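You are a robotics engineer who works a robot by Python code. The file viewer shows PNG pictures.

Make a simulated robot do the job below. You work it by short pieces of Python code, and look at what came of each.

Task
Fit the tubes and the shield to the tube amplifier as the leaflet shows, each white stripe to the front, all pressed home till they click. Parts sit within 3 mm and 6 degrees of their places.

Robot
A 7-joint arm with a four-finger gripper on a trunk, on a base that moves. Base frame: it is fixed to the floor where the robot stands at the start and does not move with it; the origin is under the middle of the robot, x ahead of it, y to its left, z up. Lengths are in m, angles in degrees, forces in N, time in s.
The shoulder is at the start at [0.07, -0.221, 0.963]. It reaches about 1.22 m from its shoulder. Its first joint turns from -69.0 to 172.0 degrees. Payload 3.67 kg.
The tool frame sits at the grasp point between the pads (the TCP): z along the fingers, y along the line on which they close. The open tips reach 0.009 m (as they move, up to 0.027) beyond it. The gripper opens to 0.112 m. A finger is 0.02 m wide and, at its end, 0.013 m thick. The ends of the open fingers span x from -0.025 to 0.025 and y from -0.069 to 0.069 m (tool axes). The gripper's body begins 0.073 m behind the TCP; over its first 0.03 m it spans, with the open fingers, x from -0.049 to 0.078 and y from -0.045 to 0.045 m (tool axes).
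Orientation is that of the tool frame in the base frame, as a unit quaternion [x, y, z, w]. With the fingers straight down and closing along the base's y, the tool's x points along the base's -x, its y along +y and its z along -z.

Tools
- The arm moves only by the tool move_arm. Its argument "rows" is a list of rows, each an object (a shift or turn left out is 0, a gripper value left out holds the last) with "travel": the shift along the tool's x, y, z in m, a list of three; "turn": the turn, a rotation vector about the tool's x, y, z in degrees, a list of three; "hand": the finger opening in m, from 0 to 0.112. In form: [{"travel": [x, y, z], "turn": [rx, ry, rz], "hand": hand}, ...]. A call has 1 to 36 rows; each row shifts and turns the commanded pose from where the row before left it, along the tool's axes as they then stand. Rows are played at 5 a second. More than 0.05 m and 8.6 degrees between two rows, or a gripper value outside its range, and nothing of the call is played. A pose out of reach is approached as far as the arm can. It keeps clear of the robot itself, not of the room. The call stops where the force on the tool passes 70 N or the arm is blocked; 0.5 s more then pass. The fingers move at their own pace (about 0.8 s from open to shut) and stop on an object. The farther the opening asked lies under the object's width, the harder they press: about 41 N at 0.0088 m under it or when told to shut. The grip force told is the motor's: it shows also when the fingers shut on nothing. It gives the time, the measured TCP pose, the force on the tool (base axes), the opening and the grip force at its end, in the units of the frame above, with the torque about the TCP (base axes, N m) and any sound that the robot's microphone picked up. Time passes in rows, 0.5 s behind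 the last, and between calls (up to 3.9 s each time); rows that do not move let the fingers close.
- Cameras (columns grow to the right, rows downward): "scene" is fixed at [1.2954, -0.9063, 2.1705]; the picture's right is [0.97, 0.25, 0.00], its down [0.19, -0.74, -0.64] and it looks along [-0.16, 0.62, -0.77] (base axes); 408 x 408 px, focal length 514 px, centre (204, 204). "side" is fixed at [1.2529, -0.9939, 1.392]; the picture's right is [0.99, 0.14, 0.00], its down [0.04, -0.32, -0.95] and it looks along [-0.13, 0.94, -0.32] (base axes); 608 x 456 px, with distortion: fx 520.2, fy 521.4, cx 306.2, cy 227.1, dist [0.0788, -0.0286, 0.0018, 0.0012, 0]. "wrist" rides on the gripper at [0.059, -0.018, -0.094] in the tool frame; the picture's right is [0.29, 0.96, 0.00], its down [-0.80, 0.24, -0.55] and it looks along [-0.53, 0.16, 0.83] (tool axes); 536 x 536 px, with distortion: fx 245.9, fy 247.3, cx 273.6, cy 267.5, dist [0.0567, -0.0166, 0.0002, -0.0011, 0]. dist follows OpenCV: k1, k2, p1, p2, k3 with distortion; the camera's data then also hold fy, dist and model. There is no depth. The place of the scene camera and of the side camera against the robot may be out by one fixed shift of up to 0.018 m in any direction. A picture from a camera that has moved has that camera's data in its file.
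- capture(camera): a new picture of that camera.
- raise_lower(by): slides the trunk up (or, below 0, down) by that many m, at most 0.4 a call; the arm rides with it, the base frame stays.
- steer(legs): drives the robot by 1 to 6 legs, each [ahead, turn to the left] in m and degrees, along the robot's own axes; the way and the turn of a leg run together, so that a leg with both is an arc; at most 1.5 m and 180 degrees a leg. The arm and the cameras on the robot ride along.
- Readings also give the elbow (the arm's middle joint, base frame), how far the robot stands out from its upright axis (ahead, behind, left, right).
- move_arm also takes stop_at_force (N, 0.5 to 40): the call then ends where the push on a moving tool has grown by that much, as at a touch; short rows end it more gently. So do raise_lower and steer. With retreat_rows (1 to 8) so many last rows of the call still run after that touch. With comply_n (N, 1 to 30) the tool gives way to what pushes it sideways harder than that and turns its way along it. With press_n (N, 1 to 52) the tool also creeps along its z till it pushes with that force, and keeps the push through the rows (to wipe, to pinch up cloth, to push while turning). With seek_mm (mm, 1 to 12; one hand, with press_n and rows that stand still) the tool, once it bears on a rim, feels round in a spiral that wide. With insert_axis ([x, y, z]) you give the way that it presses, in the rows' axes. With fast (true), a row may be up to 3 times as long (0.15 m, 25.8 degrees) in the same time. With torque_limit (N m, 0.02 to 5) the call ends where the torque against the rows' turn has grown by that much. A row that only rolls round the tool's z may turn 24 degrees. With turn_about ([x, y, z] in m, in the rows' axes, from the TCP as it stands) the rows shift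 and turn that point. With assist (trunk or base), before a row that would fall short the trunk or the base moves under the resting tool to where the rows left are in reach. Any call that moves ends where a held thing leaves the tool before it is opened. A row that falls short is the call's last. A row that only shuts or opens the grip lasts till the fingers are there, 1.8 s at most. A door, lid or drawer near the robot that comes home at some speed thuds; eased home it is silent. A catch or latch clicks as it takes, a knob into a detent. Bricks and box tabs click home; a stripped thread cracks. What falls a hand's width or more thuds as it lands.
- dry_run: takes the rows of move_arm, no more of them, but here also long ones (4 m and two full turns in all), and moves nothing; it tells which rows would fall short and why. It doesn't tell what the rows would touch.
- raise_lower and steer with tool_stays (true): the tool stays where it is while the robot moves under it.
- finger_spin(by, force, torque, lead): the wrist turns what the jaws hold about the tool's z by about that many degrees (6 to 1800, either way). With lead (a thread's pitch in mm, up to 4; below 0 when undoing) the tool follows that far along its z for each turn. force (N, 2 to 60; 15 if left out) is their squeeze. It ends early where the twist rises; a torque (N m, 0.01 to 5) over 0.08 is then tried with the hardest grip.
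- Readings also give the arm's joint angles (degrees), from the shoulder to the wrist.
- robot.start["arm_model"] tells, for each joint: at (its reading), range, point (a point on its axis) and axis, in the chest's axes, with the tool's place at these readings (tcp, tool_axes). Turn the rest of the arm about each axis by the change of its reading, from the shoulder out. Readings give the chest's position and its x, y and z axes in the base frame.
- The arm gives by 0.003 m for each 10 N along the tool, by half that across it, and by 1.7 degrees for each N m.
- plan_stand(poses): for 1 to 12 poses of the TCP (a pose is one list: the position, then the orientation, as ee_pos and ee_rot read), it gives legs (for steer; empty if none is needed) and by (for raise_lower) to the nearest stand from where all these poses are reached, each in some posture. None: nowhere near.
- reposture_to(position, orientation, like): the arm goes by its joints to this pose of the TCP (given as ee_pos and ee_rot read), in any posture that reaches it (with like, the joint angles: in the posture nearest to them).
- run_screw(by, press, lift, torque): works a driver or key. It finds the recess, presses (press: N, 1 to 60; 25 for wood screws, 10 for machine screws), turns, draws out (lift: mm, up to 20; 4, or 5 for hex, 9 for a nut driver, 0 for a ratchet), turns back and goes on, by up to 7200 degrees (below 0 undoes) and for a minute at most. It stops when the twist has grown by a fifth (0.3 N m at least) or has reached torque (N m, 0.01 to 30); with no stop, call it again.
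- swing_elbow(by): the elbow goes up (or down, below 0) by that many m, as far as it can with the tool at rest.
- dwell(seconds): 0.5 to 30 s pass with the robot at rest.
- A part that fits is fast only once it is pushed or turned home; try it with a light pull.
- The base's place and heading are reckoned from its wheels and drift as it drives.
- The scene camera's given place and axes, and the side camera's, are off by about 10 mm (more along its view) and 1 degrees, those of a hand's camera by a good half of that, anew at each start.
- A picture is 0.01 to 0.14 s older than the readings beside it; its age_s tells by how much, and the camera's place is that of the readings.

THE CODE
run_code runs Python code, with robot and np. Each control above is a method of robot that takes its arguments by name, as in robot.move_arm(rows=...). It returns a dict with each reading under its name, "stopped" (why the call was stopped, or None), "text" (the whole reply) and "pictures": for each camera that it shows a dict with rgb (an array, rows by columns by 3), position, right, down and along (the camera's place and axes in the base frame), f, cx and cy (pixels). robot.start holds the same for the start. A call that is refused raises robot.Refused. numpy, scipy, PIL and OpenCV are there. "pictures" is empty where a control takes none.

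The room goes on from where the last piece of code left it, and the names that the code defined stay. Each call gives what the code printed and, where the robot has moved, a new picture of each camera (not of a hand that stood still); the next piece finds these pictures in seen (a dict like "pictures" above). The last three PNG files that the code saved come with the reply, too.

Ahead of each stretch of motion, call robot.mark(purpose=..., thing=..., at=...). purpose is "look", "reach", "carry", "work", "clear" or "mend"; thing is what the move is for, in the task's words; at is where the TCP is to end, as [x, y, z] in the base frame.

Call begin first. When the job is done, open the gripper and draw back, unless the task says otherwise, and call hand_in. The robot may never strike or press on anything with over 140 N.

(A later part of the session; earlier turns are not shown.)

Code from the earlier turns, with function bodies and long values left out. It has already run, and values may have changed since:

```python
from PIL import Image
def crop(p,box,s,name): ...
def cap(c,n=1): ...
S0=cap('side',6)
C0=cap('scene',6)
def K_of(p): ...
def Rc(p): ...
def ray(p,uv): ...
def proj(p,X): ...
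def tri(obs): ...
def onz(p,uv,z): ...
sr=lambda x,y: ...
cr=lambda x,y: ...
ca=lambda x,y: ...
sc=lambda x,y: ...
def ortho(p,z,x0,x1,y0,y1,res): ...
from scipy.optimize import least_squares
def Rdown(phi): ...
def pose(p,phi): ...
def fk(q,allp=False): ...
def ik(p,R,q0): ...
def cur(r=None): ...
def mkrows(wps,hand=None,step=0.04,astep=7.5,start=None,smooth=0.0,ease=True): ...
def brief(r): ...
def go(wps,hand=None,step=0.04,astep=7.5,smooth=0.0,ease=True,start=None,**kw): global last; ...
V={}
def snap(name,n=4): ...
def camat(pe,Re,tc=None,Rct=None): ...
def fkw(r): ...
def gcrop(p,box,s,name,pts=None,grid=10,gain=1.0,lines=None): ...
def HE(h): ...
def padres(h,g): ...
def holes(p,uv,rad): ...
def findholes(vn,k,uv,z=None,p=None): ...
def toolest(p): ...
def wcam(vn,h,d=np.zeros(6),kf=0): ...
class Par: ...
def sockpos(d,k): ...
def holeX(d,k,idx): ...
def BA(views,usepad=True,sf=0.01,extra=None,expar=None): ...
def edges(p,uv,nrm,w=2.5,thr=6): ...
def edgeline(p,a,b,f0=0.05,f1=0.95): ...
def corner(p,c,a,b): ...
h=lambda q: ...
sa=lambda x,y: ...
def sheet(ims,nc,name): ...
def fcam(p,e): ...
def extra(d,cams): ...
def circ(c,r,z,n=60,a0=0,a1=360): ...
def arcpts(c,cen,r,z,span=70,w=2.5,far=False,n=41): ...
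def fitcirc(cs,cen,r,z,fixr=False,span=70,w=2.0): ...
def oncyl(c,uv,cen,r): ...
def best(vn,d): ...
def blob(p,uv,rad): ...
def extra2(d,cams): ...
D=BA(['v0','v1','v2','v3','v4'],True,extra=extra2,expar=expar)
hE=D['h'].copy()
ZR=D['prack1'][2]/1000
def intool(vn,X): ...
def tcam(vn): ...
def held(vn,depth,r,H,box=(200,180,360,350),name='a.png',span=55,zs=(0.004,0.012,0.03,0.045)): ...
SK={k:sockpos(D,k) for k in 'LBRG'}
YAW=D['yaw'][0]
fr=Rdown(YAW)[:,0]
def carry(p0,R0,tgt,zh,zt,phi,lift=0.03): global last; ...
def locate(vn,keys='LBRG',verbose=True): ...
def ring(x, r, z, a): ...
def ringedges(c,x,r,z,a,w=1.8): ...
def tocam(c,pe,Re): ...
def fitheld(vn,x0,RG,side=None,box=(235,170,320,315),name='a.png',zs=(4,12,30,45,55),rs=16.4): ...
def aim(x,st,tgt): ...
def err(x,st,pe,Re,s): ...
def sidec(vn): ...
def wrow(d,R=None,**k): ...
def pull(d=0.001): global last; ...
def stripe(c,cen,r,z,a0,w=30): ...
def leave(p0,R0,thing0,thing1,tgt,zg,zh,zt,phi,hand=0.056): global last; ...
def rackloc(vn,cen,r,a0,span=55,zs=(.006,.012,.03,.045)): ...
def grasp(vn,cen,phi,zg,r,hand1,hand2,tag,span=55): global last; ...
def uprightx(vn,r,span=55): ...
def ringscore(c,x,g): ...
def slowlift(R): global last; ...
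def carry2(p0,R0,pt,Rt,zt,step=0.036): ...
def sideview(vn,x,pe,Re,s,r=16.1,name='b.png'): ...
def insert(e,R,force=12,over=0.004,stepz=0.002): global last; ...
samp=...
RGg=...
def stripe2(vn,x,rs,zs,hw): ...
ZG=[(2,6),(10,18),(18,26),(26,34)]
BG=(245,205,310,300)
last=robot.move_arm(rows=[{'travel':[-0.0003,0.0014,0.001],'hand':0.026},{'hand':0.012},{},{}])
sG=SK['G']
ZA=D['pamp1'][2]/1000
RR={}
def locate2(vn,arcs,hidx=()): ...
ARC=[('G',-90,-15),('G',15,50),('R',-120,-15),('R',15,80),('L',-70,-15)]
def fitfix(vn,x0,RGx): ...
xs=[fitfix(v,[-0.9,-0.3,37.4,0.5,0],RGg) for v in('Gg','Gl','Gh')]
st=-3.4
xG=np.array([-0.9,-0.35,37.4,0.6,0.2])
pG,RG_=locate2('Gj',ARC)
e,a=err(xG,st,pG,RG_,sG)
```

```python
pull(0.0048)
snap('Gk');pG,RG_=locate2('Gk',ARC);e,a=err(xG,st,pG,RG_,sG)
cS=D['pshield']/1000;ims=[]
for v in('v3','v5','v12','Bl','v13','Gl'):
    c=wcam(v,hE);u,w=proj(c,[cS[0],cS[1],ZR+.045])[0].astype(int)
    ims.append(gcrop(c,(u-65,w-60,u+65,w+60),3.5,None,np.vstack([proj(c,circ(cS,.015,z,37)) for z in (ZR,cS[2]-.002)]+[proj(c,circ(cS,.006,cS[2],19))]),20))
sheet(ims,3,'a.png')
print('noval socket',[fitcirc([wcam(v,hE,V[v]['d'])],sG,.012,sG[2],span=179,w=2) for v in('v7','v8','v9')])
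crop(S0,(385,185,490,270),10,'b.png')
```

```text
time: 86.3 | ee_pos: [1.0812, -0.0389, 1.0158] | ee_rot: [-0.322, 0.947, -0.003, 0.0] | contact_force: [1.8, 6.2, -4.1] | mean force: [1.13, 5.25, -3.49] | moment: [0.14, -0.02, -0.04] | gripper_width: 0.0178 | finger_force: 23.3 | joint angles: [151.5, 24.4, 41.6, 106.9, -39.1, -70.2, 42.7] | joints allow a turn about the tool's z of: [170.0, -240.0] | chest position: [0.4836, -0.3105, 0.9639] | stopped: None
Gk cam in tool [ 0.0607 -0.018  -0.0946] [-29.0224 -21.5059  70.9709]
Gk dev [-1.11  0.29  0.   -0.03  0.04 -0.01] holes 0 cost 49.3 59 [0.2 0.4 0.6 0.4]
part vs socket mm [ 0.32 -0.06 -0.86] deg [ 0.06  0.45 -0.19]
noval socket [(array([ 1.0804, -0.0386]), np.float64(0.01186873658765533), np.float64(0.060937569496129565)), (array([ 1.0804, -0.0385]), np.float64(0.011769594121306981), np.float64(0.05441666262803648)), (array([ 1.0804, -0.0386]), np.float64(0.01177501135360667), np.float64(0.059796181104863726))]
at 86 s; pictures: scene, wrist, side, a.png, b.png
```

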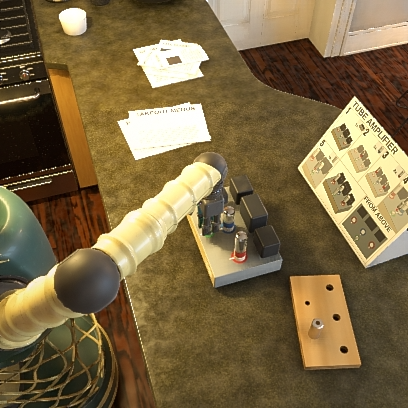

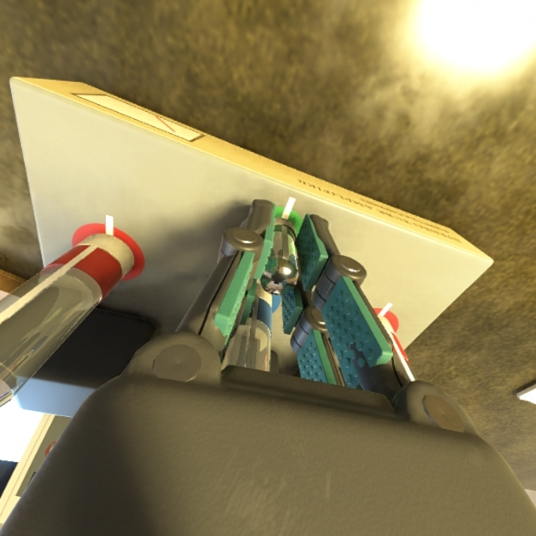

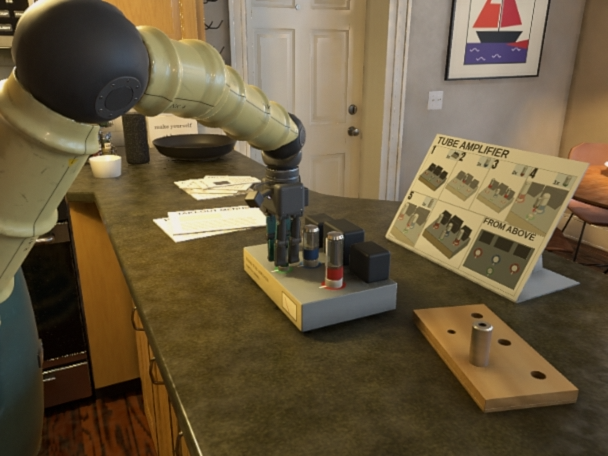

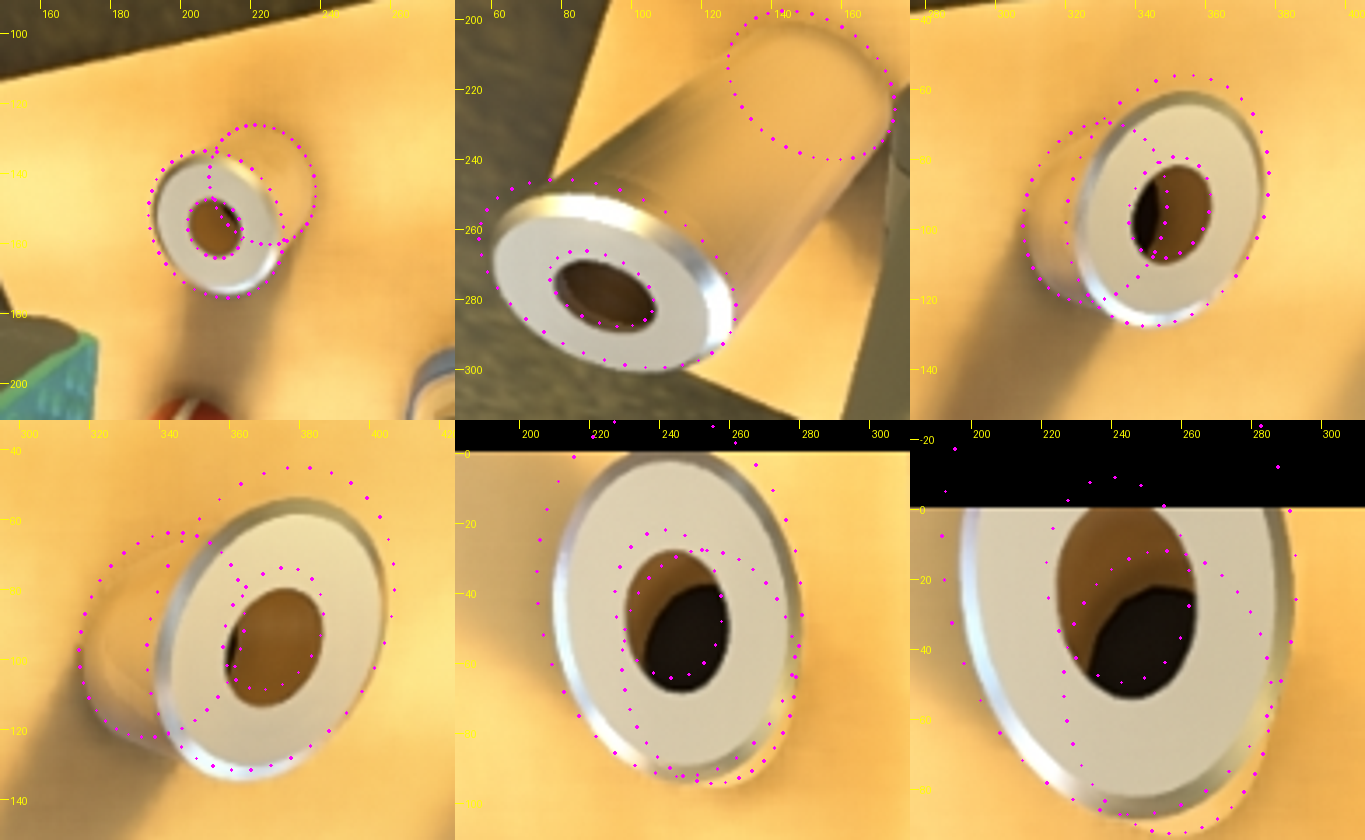

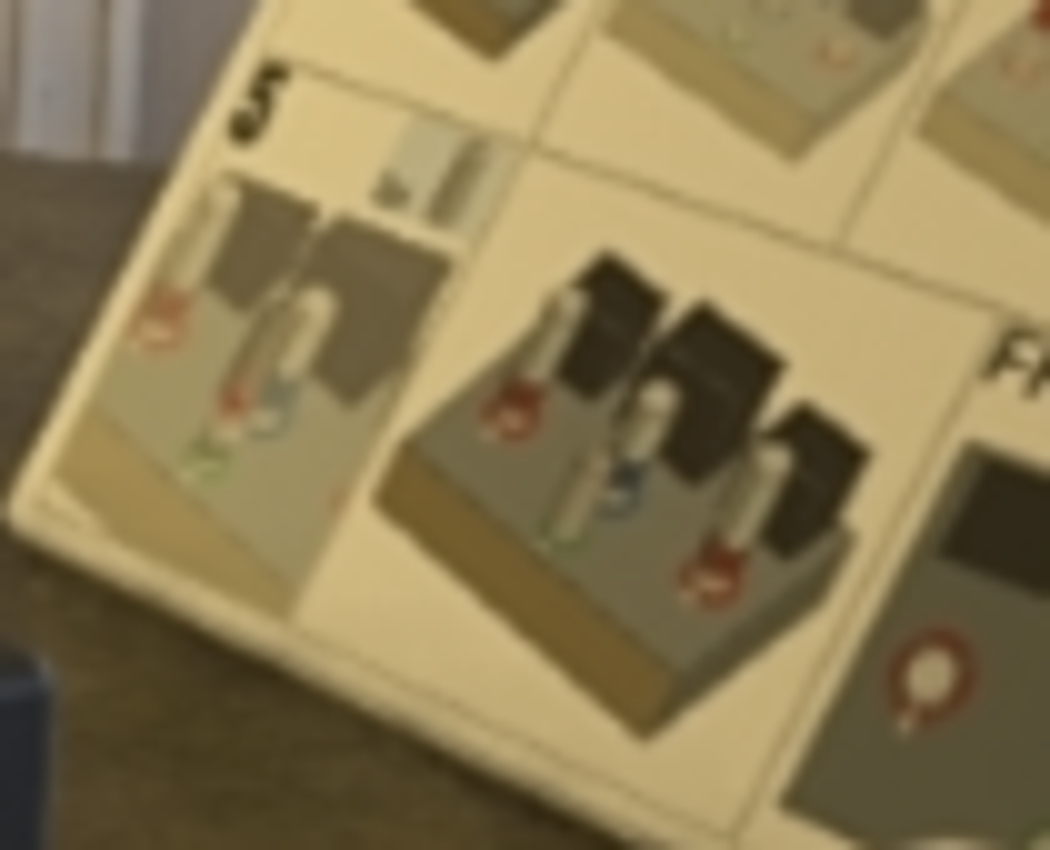

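```python
leave(pG,RG_,'green tube','shield',[1.425,-0.2446],0.979,1.04,1.138,YAW,hand=0.054)
snap('v14')
def fittop(c,cen,z,r):
    return fitcirc([c],cen,r,z,span=179,w=4)
for v in('v14','v12','v13','v3','v5','Bl'):
    c=wcam(v,hE);cc,r,e=fittop(c,[1.425,-0.2446],cS[2],.0057);cc,r,e=fittop(c,cc,cS[2],r);print(v,cc,r,e)
c=wcam('v14',hE);cS1,rh,e=fittop(c,[1.425,-0.2446],cS[2],.0057);print(toolest(V['v14'])[0])
gcrop(c,(230,165,325,270),9,'a.png',np.vstack([proj(c,circ(cS1,r,z,37)) for r,z in((rh,cS[2]),(.0143,ZR),(.0143,cS[2]-.002))]))
```

```text
time: 88.8 | ee_pos: [1.0806, -0.04, 1.0472] | ee_rot: [-0.321, 0.947, -0.003, 0.001] | contact_force: [0.0, 0.5, -0.2] | moment: [0.02, -0.02, -0.04] | gripper_width: 0.0542 | finger_force: 0.1 | joint angles: [153.2, 24.2, 42.1, 105.0, -37.3, -72.9, 41.6] | joints allow a turn about the tool's z of: [170.0, -240.0] | chest position: [0.4834, -0.311, 0.964] | stopped: None
time: 92.6 | ee_pos: [1.4284, -0.2423, 1.0399] | ee_rot: [-0.299, 0.954, 0.0, -0.002] | contact_force: [0.1, 0.1, -0.5] | moment: [0.0, 0.01, 0.0] | gripper_width: 0.0542 | finger_force: 0.1 | joint angles: [140.6, 37.9, 33.4, 72.0, -48.4, -86.3, 10.3] | joints allow a turn about the tool's z of: [220.0, -190.0] | chest position: [0.4836, -0.3112, 0.964] | stopped: None
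v14 cam in tool [ 0.0604 -0.0162 -0.0937] [-28.8757 -21.5617  70.9628]
v14 [ 1.4247 -0.2437] 0.005831884211673039 0.005662053621640142
v12 [ 1.4247 -0.2442] 0.005877586540161598 0.04765283850458914
v13 [ 1.4229 -0.2436] 0.005891967990641485 0.031188640470258995
v3 [ 1.4238 -0.2449] 0.005813545958542526 0.022734693041331303
v5 [ 1.425  -0.2457] 0.005871634374782486 0.043651376679539576
Bl [ 1.4257 -0.2438] 0.005937791237490722 0.034344905538625375
[ 1.4275 -0.2421  1.0392]
at 93 s; pictures: scene, wrist, side, a.png
```

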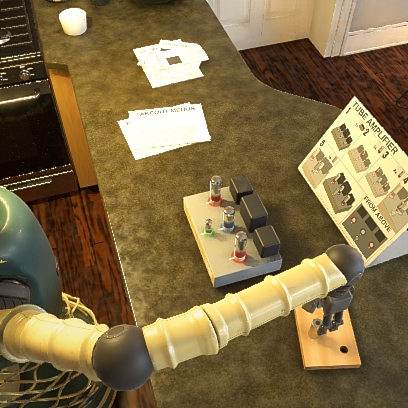

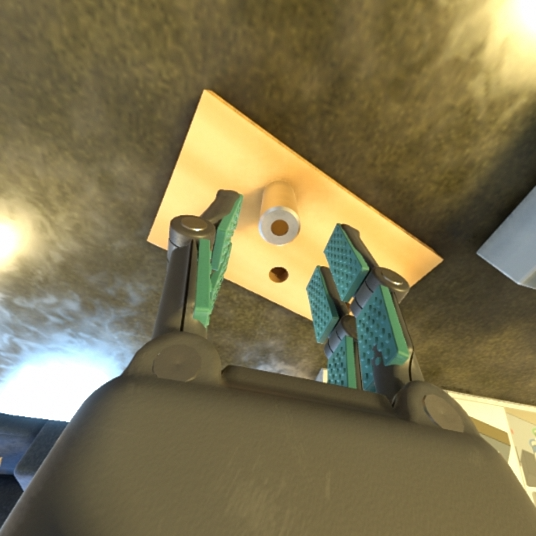

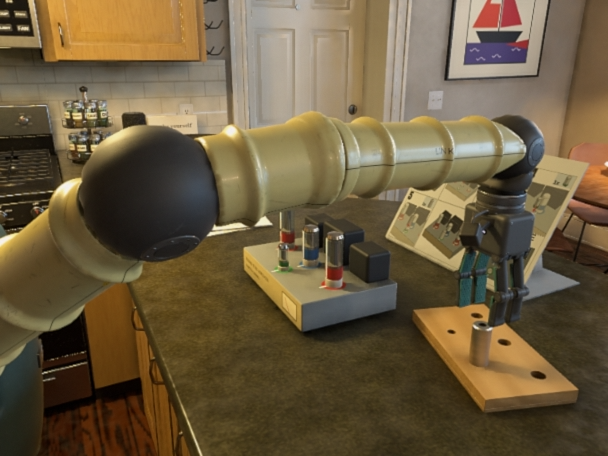

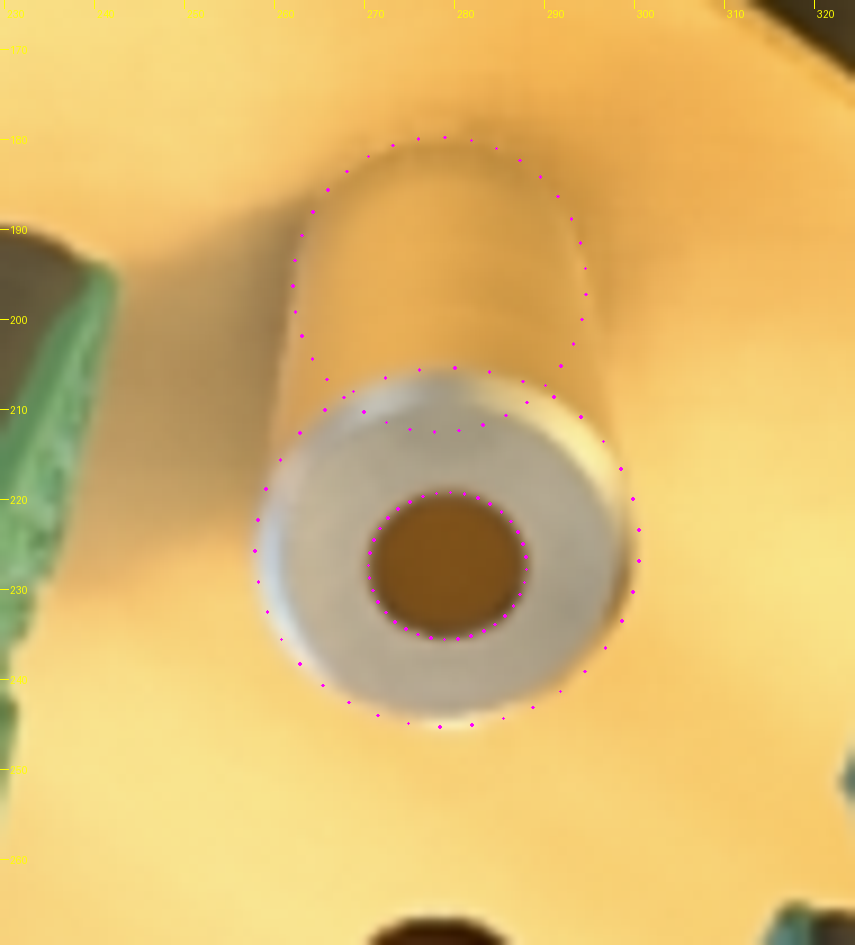

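```python
go([(np.r_[cS1,0.979],YAW)],hand=0.046,step=0.02,start=toolest(V['v14']))
snap('So');c=wcam('So',hE);cc,r,e=fittop(c,cS1,cS[2],.00585);cc,r,e=fittop(c,cc,cS[2],r);pe,Re=toolest(V['So']);d=np.r_[cc-pe[:2],0];print(d*1000,r,e,pe[2]-ZR)
assert np.linalg.norm(d)<0.003 and e<0.2
A=Rdown(0)@Re.T;b=A@(np.r_[cc,ZR]-pe)*1000;u=A@[0,0,1];xo=np.array([b[0],b[1],-b[2],np.degrees(u[0]),np.degrees(u[1])]);print(xo)
last=robot.move_arm(rows=[wrow(d*0.7,Re,hand=0.033),{'hand':0.019},{},{}]);brief(last);snap('Sg')
HS=(cS[2]-ZR)*1000;aa=np.arange(0,360,10)
gcrop(tcam('So'),(235,190,320,320),8,'b.png',np.vstack([proj(tcam('So'),ring(xo,r_,z,aa)) for r_,z in((5.85,HS),(14,0),(14,HS-2))]))
gcrop(tcam('Sg'),(235,190,320,320),8,'a.png')
```

```text
time: 94.1 | ee_pos: [1.424, -0.2448, 0.9812] | ee_rot: [-0.295, 0.956, -0.001, 0.001] | contact_force: [0.0, -0.4, 1.1] | moment: [-0.01, 0.01, -0.01] | gripper_width: 0.0458 | finger_force: 0.2 | joint angles: [139.2, 39.8, 32.1, 77.1, -50.4, -80.8, 12.8] | joints allow a turn about the tool's z of: [220.0, -190.0] | chest position: [0.4834, -0.3109, 0.9647] | stopped: None
So cam in tool [ 0.0583 -0.018  -0.0923] [-28.887  -21.4996  70.8965]
[0.7101 0.7981 0.    ] 0.00587170760077338 0.02392673743577961 0.05120798035133656
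[-0.9947 -0.4007 51.2079 -0.0467  0.1584]
time: 95.6 | ee_pos: [1.4244, -0.2431, 0.9801] | ee_rot: [-0.295, 0.955, -0.002, -0.002] | contact_force: [-1.7, -1.6, -0.6] | mean force: [-1.07, -1.32, 0.31] | moment: [-0.07, 0.04, 0.01] | gripper_width: 0.0265 | finger_force: 24.7 | joint angles: [139.0, 39.6, 32.1, 76.7, -50.1, -81.1, 12.7] | joints allow a turn about the tool's z of: [220.0, -190.0] | chest position: [0.4832, -0.311, 0.9647] | stopped: None
Sg cam in tool [ 0.0588 -0.0177 -0.0945] [-29.0296 -21.5495  70.9655]
at 96 s; pictures: scene, wrist, side, b.png, a.png
```

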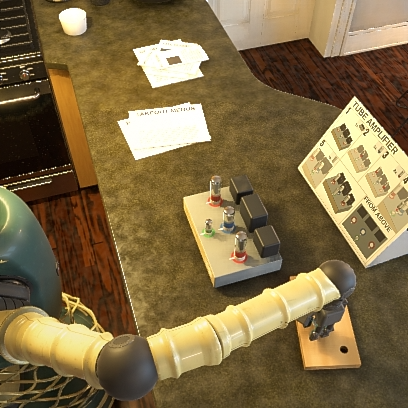

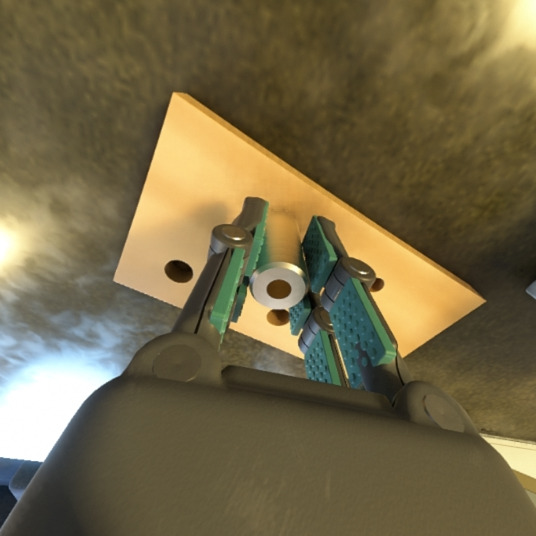

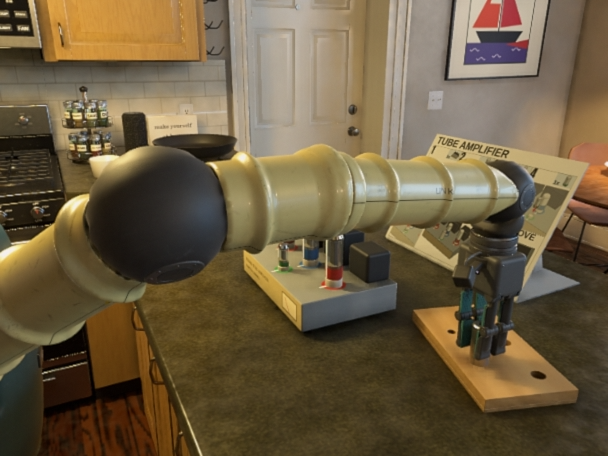

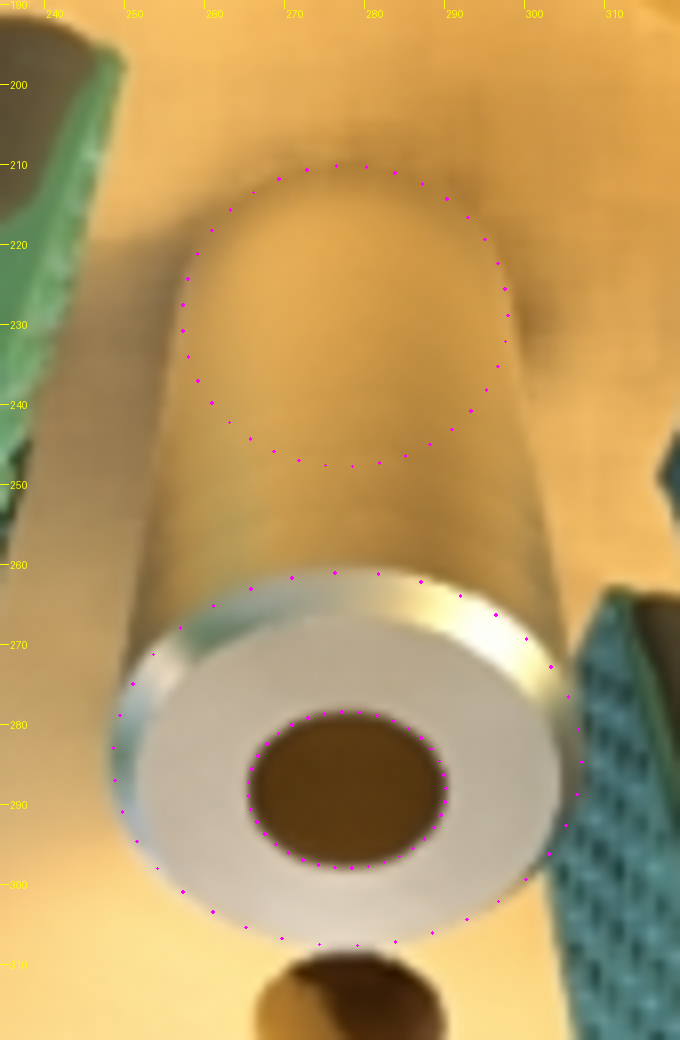

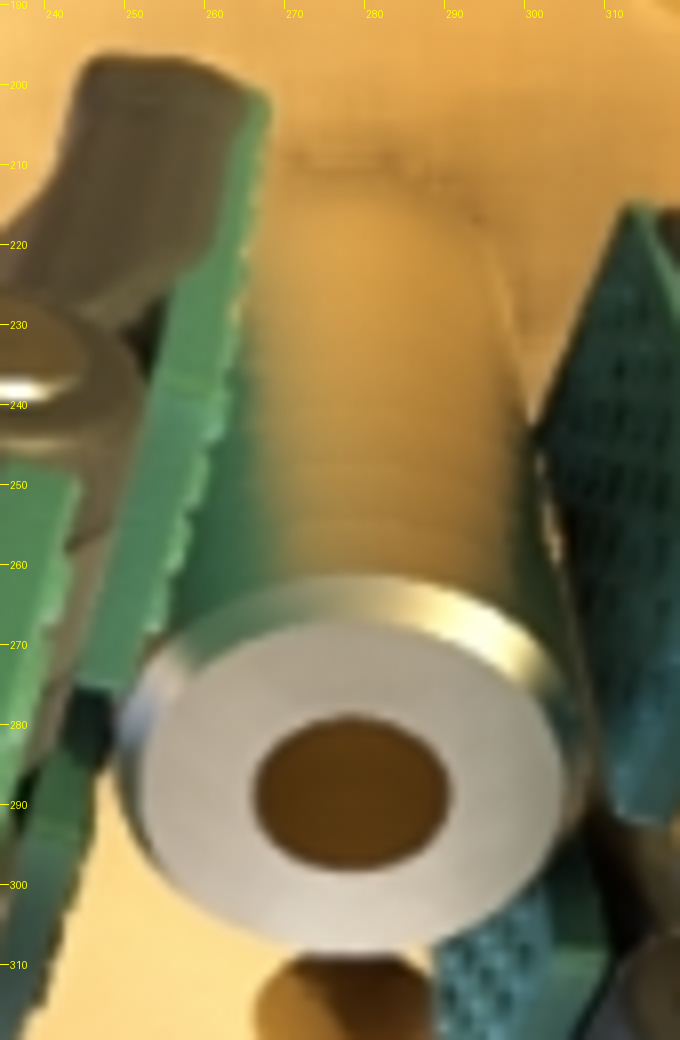

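```python
def shieldtop(vn,dep):
    c=tcam(vn);z=(HS-dep)/1000;cc,r,e=fittop(c,[-0.001,0],z,.00585);cc,r,e=fittop(c,cc,z,r);print(vn,'top',cc*1000,'r',round(r*1000,3),round(e,3));return cc*1000,r*1000
shieldtop('So',51.2);t0,r0=shieldtop('Sg',50.9)
sS=np.r_[sG[:2],ZA];xS=np.array([t0[0],t0[1],50.9,0,0])
robot.mark(purpose='carry',thing='shield',at=[float(v) for v in aim(xS,0,sS)[0]])
slowlift(toolest(V['Sg'])[1]);snap('Sl');t1,r1=shieldtop('Sl',50.9);gcrop(sidec('Sl'),(455,300,515,380),11,'c.png')
assert np.linalg.norm(t1-t0)<1 and np.linalg.norm(last['contact_force'])<3
carry2(*toolest(V['Sl']),*aim(xS,0,np.r_[sG[:2],1.043]),1.16)
snap('Sh');t1,r1=shieldtop('Sh',50.9);xS[:2]=t1
pS,RS=locate2('Sh',[('G',-80,-15),('G',15,70),('R',-110,-15),('R',15,80),('L',-70,-15),('L',15,80)]);err(xS,0,pS,RS,sS)
gcrop(tcam('Sh'),(235,150,325,260),9,'a.png',proj(tcam('Sh'),ring(xS,14.1,0,aa)));sideview('Sh',xS,pS,RS,np.r_[sG[:2],1.023],14.1)
```

```text
So top [-1.0424 -0.2184] r 5.87 0.048
Sg top [-1.0994 -0.5274] r 5.83 0.045
time: 97.5 | ee_pos: [1.4239, -0.2434, 1.0027] | ee_rot: [-0.295, 0.956, -0.001, 0.001] | contact_force: [-0.1, 0.4, 0.2] | moment: [0.01, 0.0, -0.02] | gripper_width: 0.0265 | finger_force: 23.8 | joint angles: [140.0, 39.1, 32.2, 75.5, -49.3, -82.6, 12.0] | joints allow a turn about the tool's z of: [220.0, -190.0] | chest position: [0.4832, -0.3108, 0.9647] | stopped: None
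Sl cam in tool [ 0.059  -0.0189 -0.0943] [-28.9093 -21.3542  71.0268]
Sl top [-1.1044 -0.5207] r 5.865 0.05
time: 101.7 | ee_pos: [1.0807, -0.0375, 1.0962] | ee_rot: [-0.295, 0.956, -0.001, 0.001] | contact_force: [-0.1, -0.2, -0.6] | moment: [-0.01, 0.01, -0.01] | gripper_width: 0.0265 | finger_force: 24.4 | joint angles: [154.9, 23.8, 43.0, 101.1, -34.9, -77.4, 42.9] | joints allow a turn about the tool's z of: [160.0, -240.0] | chest position: [0.483, -0.3106, 0.9652] | stopped: None
Sh cam in tool [ 0.0605 -0.0185 -0.0935] [-28.9343 -21.3314  70.923 ]
Sh top [-1.1325 -0.5398] r 5.891 0.053
Sh dev [-0.41 -0.21 -1.33 -0.04  0.05 -0.  ] holes 0 cost 22.3 77 [ 1.  -2.2 -0.6  0.8]
part vs socket mm [-0.62 -0.71 73.92] deg [ 0.1  -0.06  0.01]
at 102 s; pictures: scene, wrist, side, c.png, a.png, b.png
```

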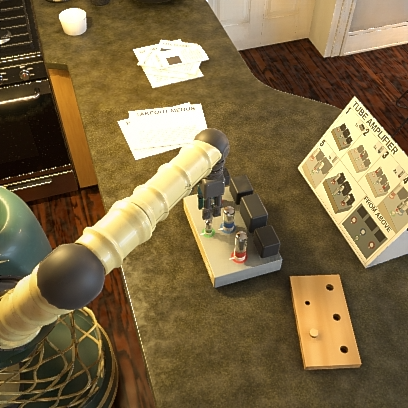

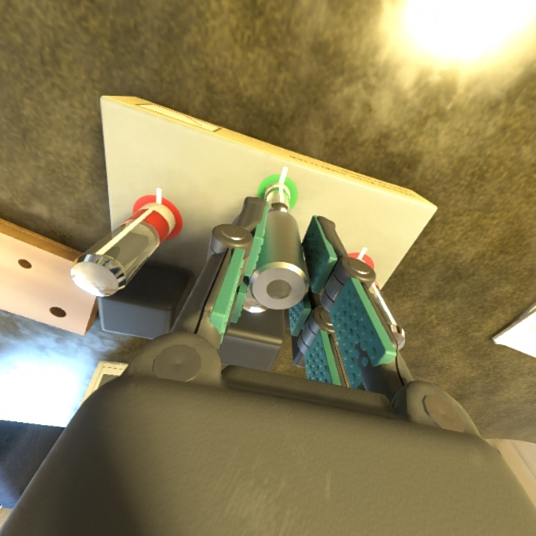

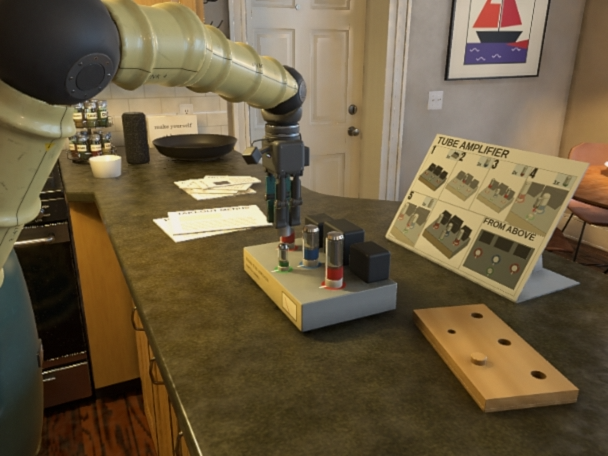

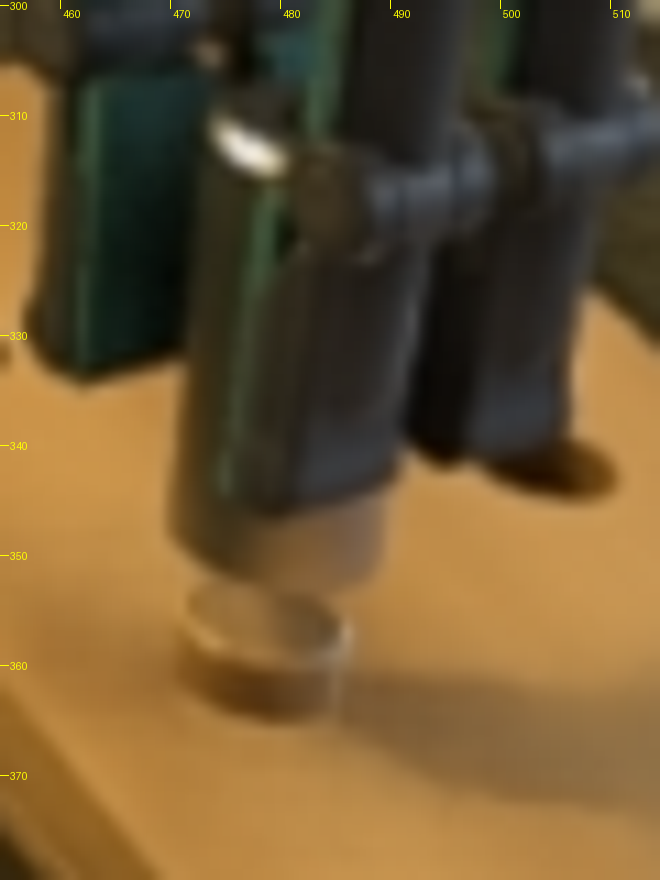

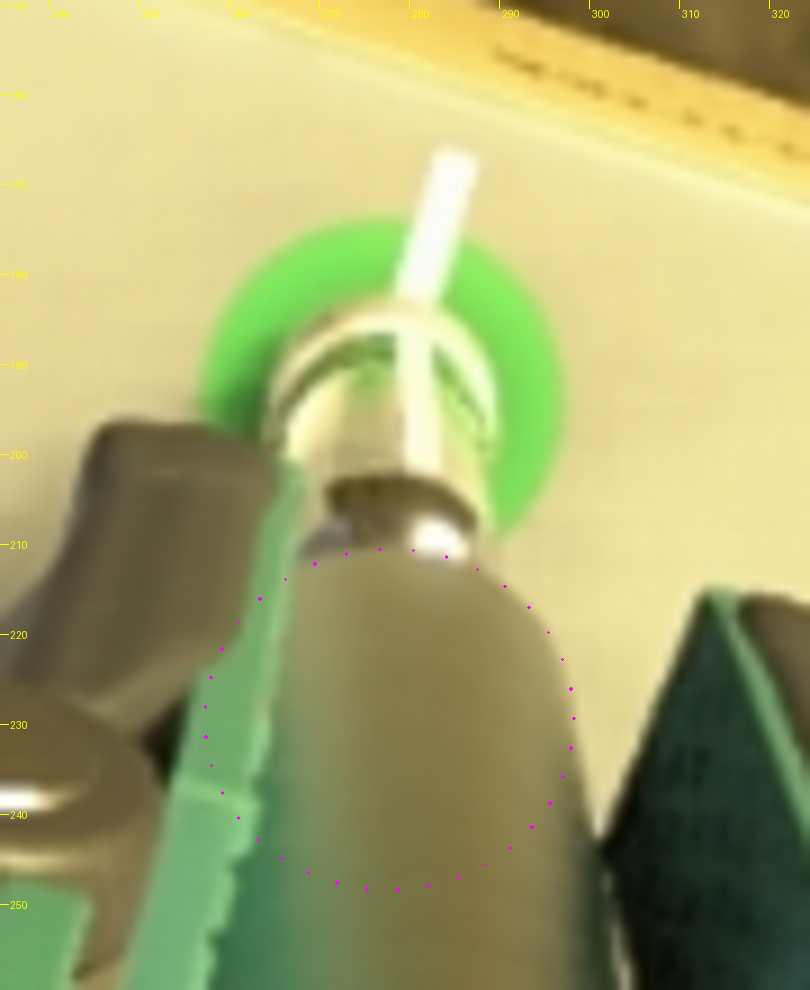

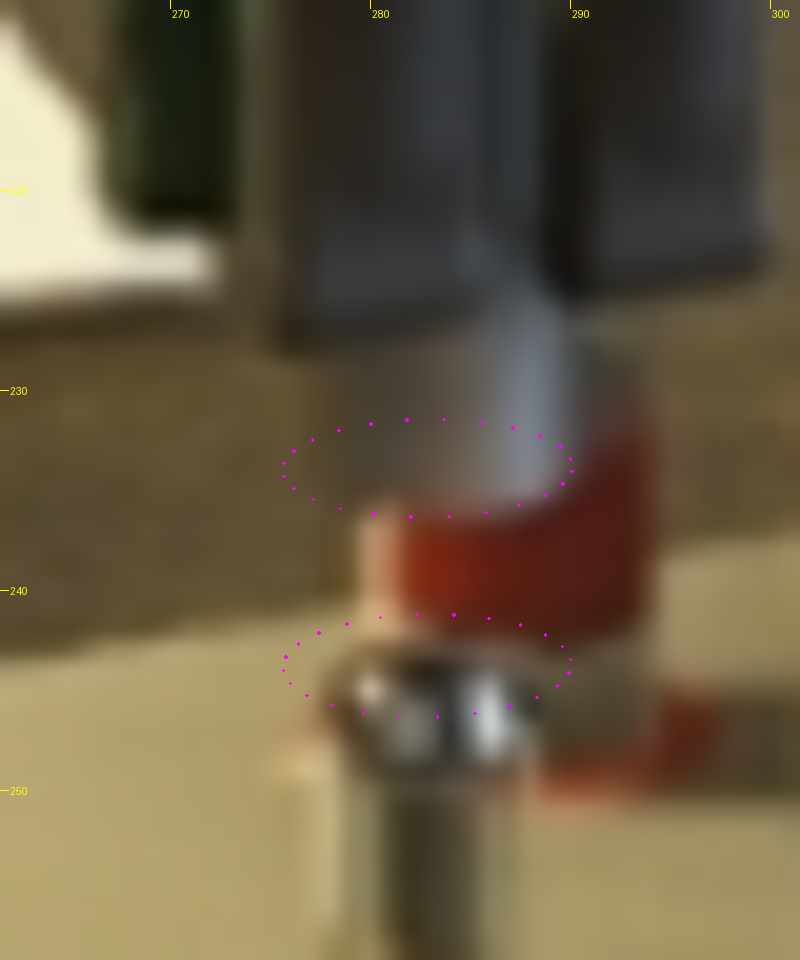

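```python
go([aim(xS,0,sS+[0,0,0.065]),aim(xS,0,sS+[0,0,0.016])],start=(pS,RS),step=0.005,ease=False,stop_at_force=5)
ARS=[('G',-60,-15),('G',15,40),('R',-110,-15),('R',15,80),('L',-70,-15)]
snap('Si');shieldtop('Si',50.9);pS,RS=locate2('Si',ARS);e,a=err(xS,0,pS,RS,sS);sideview('Si',xS,pS,RS,sS,14.1,'c.png')
assert last['stopped'] is None and np.hypot(*e[:2])<2.2
robot.mark(purpose='work',thing='shield',at=[float(v) for v in aim(xS,0,sS)[0]])
insert(e,RS)
snap('Sj');shieldtop('Sj',50.9);pS,RS=locate2('Sj',ARS);e,a=err(xS,0,pS,RS,sS);sideview('Sj',xS,pS,RS,sS,14.1);gcrop(tcam('Sj'),(235,170,325,320),7,'a.png')
```

```text
time: 104.5 | ee_pos: [1.0782, -0.039, 1.0362] | ee_rot: [-0.295, 0.956, -0.001, 0.001] | contact_force: [-0.2, -0.8, -1.1] | moment: [0.01, 0.02, 0.0] | gripper_width: 0.0265 | finger_force: 24.2 | joint angles: [153.0, 24.0, 41.2, 105.7, -37.1, -71.4, 44.6] | joints allow a turn about the tool's z of: [170.0, -240.0] | chest position: [0.483, -0.3106, 0.9643] | stopped: None
Si cam in tool [ 0.0583 -0.0188 -0.0935] [-28.8532 -21.4282  71.0227]
Si top [-1.1346 -0.4623] r 5.799 0.053
Si dev [-0.37 -0.85 -0.59  0.04  0.11  0.06] holes 0 cost 7.8 66 [ 0.2  0.2  0.4 -0. ]
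part vs socket mm [ 1.5  -0.17 14.66] deg [ 0.04 -0.07  0.01]
time: 106.7 | ee_pos: [1.0819, -0.0402, 1.0205] | ee_rot: [-0.295, 0.956, -0.001, 0.001] | contact_force: [-0.4, -0.2, 8.4] | moment: [-0.01, 0.1, -0.01] | gripper_width: 0.0265 | finger_force: 24.4 | joint angles: [152.4, 23.7, 40.6, 106.5, -37.6, -69.8, 44.7] | joints allow a turn about the tool's z of: [170.0, -240.0] | chest position: [0.4821, -0.3104, 0.9642] | heard: snap | stopped: None
Sj cam in tool [ 0.06   -0.016  -0.0957] [-29.0319 -21.2674  71.0228]
Sj top [-1.0468 -0.4394] r 5.834 0.049
Sj dev [-1.29  0.34 -0.46  0.03  0.14 -0.01] holes 0 cost 29.4 66 [0.2 0.4 0.6 0.6]
part vs socket mm [ 0.1  -0.22  0.2 ] deg [-0.07 -0.11 -0.04]
at 107 s; pictures: scene, wrist, side, c.png, b.png, a.png
```

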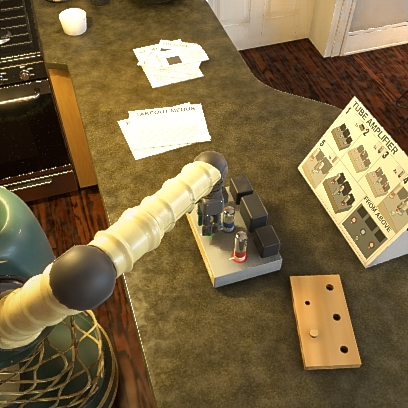

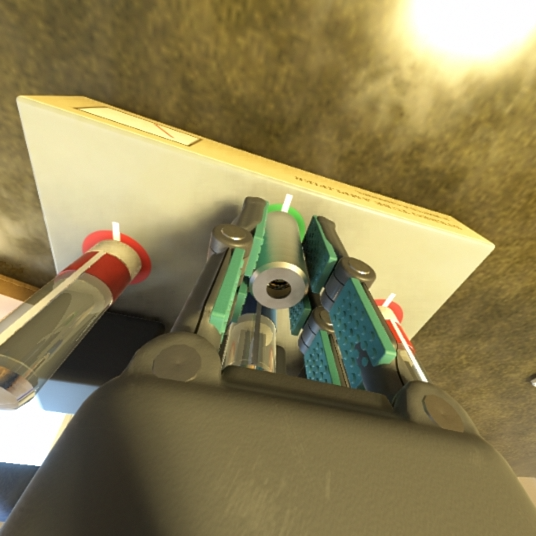

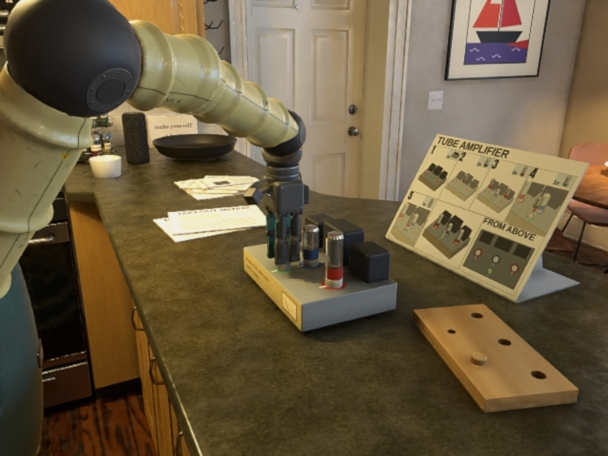

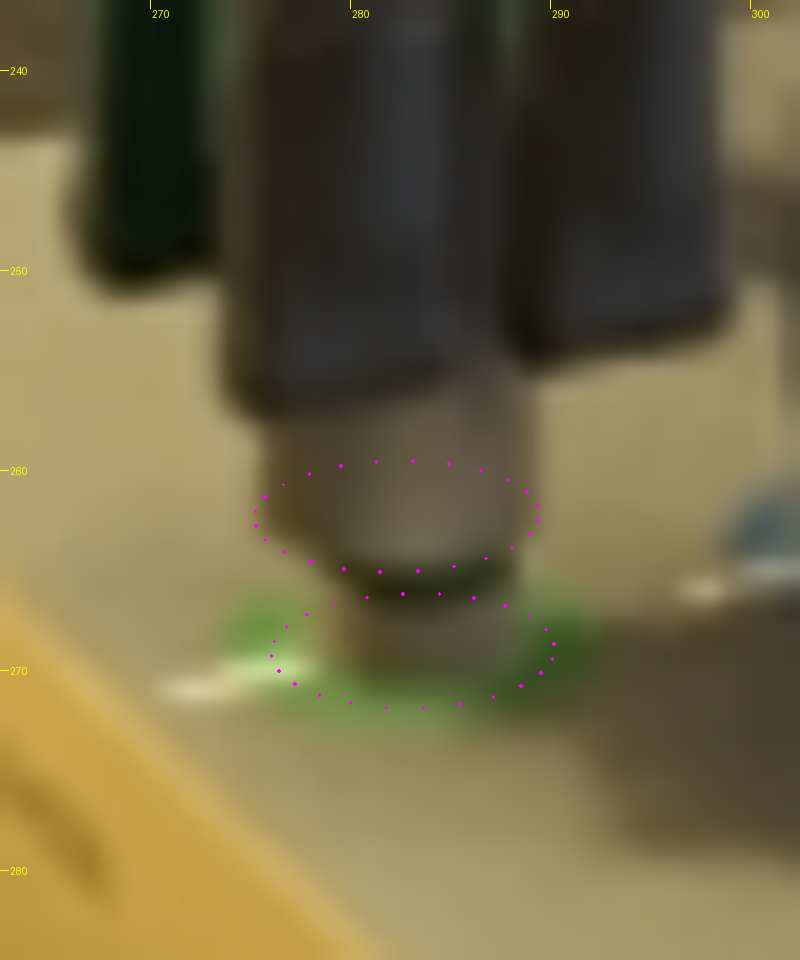

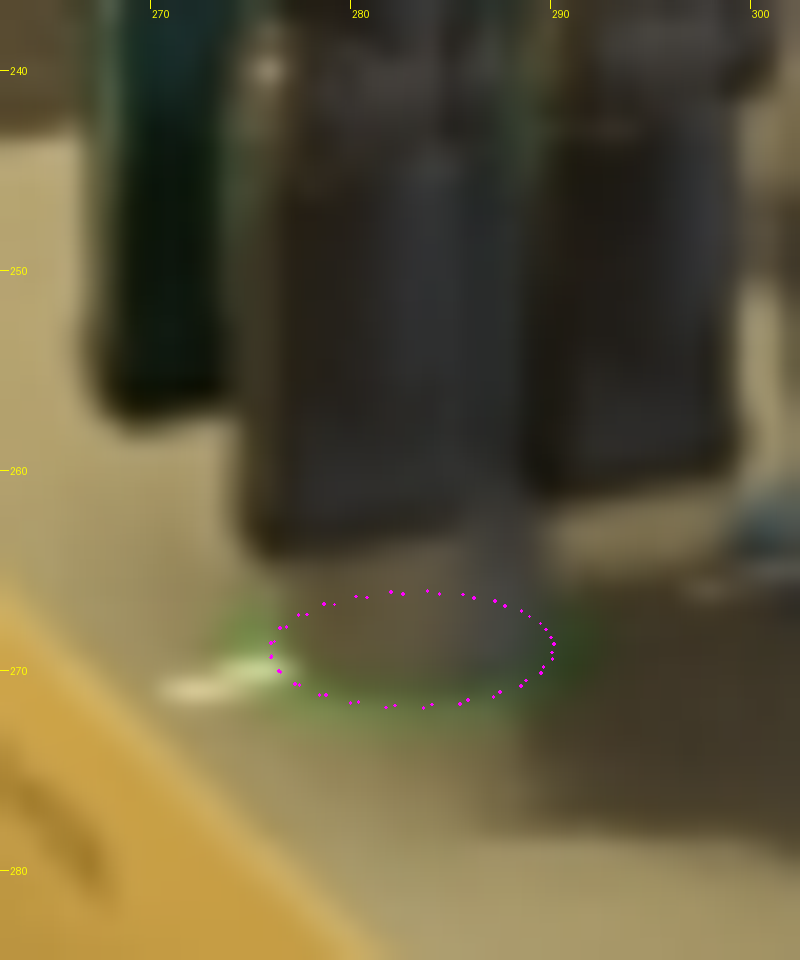

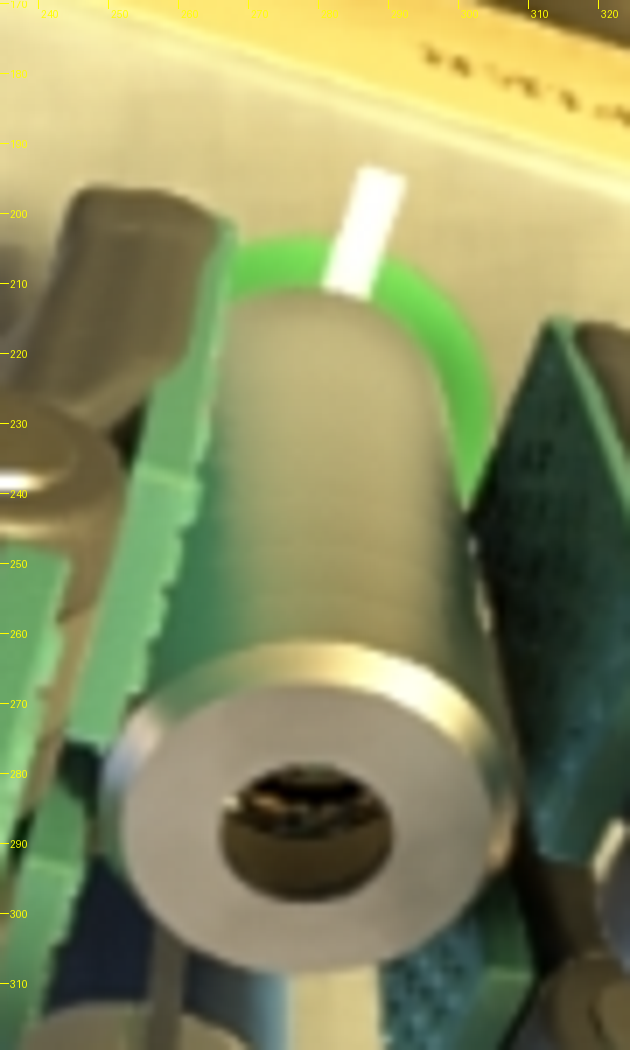

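```python
z0=last['ee_pos'][2];pull(0.005)
assert last['mean force'][2]<-2 and last['ee_pos'][2]-z0<0.001
end=np.r_[pS[:2]+fr[:2]*0.07,1.19]
robot.mark(purpose='clear',thing='shield',at=[float(v) for v in end])
rows=mkrows([(np.r_[pS[:2],1.10],RS),(end,YAW)],start=(pS,RS),step=0.03,smooth=0.8)
z=pS[2]
for r in rows:
    if z>1.10:r['hand']=0.112
    z-=r['travel'][2]
last=robot.move_arm(rows=[{'hand':0.052}]+rows);brief(last)
snap('end');ce=wcam('end',hE)
gcrop(ce,(150,150,400,330),4.5,'a.png',grid=20);crop(V['end']['side'],(235,190,405,340),6,'b.png')
Image.fromarray(np.hstack([C0['rgb'],V['end']['scene']['rgb'],np.abs(C0['rgb']-V['end']['scene']['rgb'])*2]).clip(0,255).astype(np.uint8)).save('c.png')
```

```text
time: 107.8 | ee_pos: [1.082, -0.0401, 1.0205] | ee_rot: [-0.295, 0.956, -0.001, 0.0] | contact_force: [-1.9, -1.8, -4.2] | mean force: [-1.55, -2.5, -4.2] | moment: [0.0, 0.0, -0.01] | gripper_width: 0.0265 | finger_force: 23.9 | joint angles: [152.5, 23.6, 40.5, 106.4, -37.4, -69.9, 44.7] | joints allow a turn about the tool's z of: [170.0, -240.0] | chest position: [0.4826, -0.3103, 0.964] | stopped: None
time: 110.9 | ee_pos: [1.0228, -0.0781, 1.1917] | ee_rot: [-0.296, 0.955, 0.002, 0.001] | contact_force: [0.1, -0.3, -0.7] | moment: [-0.01, 0.01, -0.03] | gripper_width: 0.112 | finger_force: 0.1 | joint angles: [159.1, 29.1, 52.2, 101.2, -34.1, -88.5, 48.4] | joints allow a turn about the tool's z of: [130.0, -240.0] | chest position: [0.484, -0.3111, 0.9636] | stopped: None
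end cam in tool [ 0.0605 -0.0172 -0.0938] [-28.8694 -21.4765  71.1749]
at 111 s; pictures: scene, wrist, side, a.png, b.png, c.png
```

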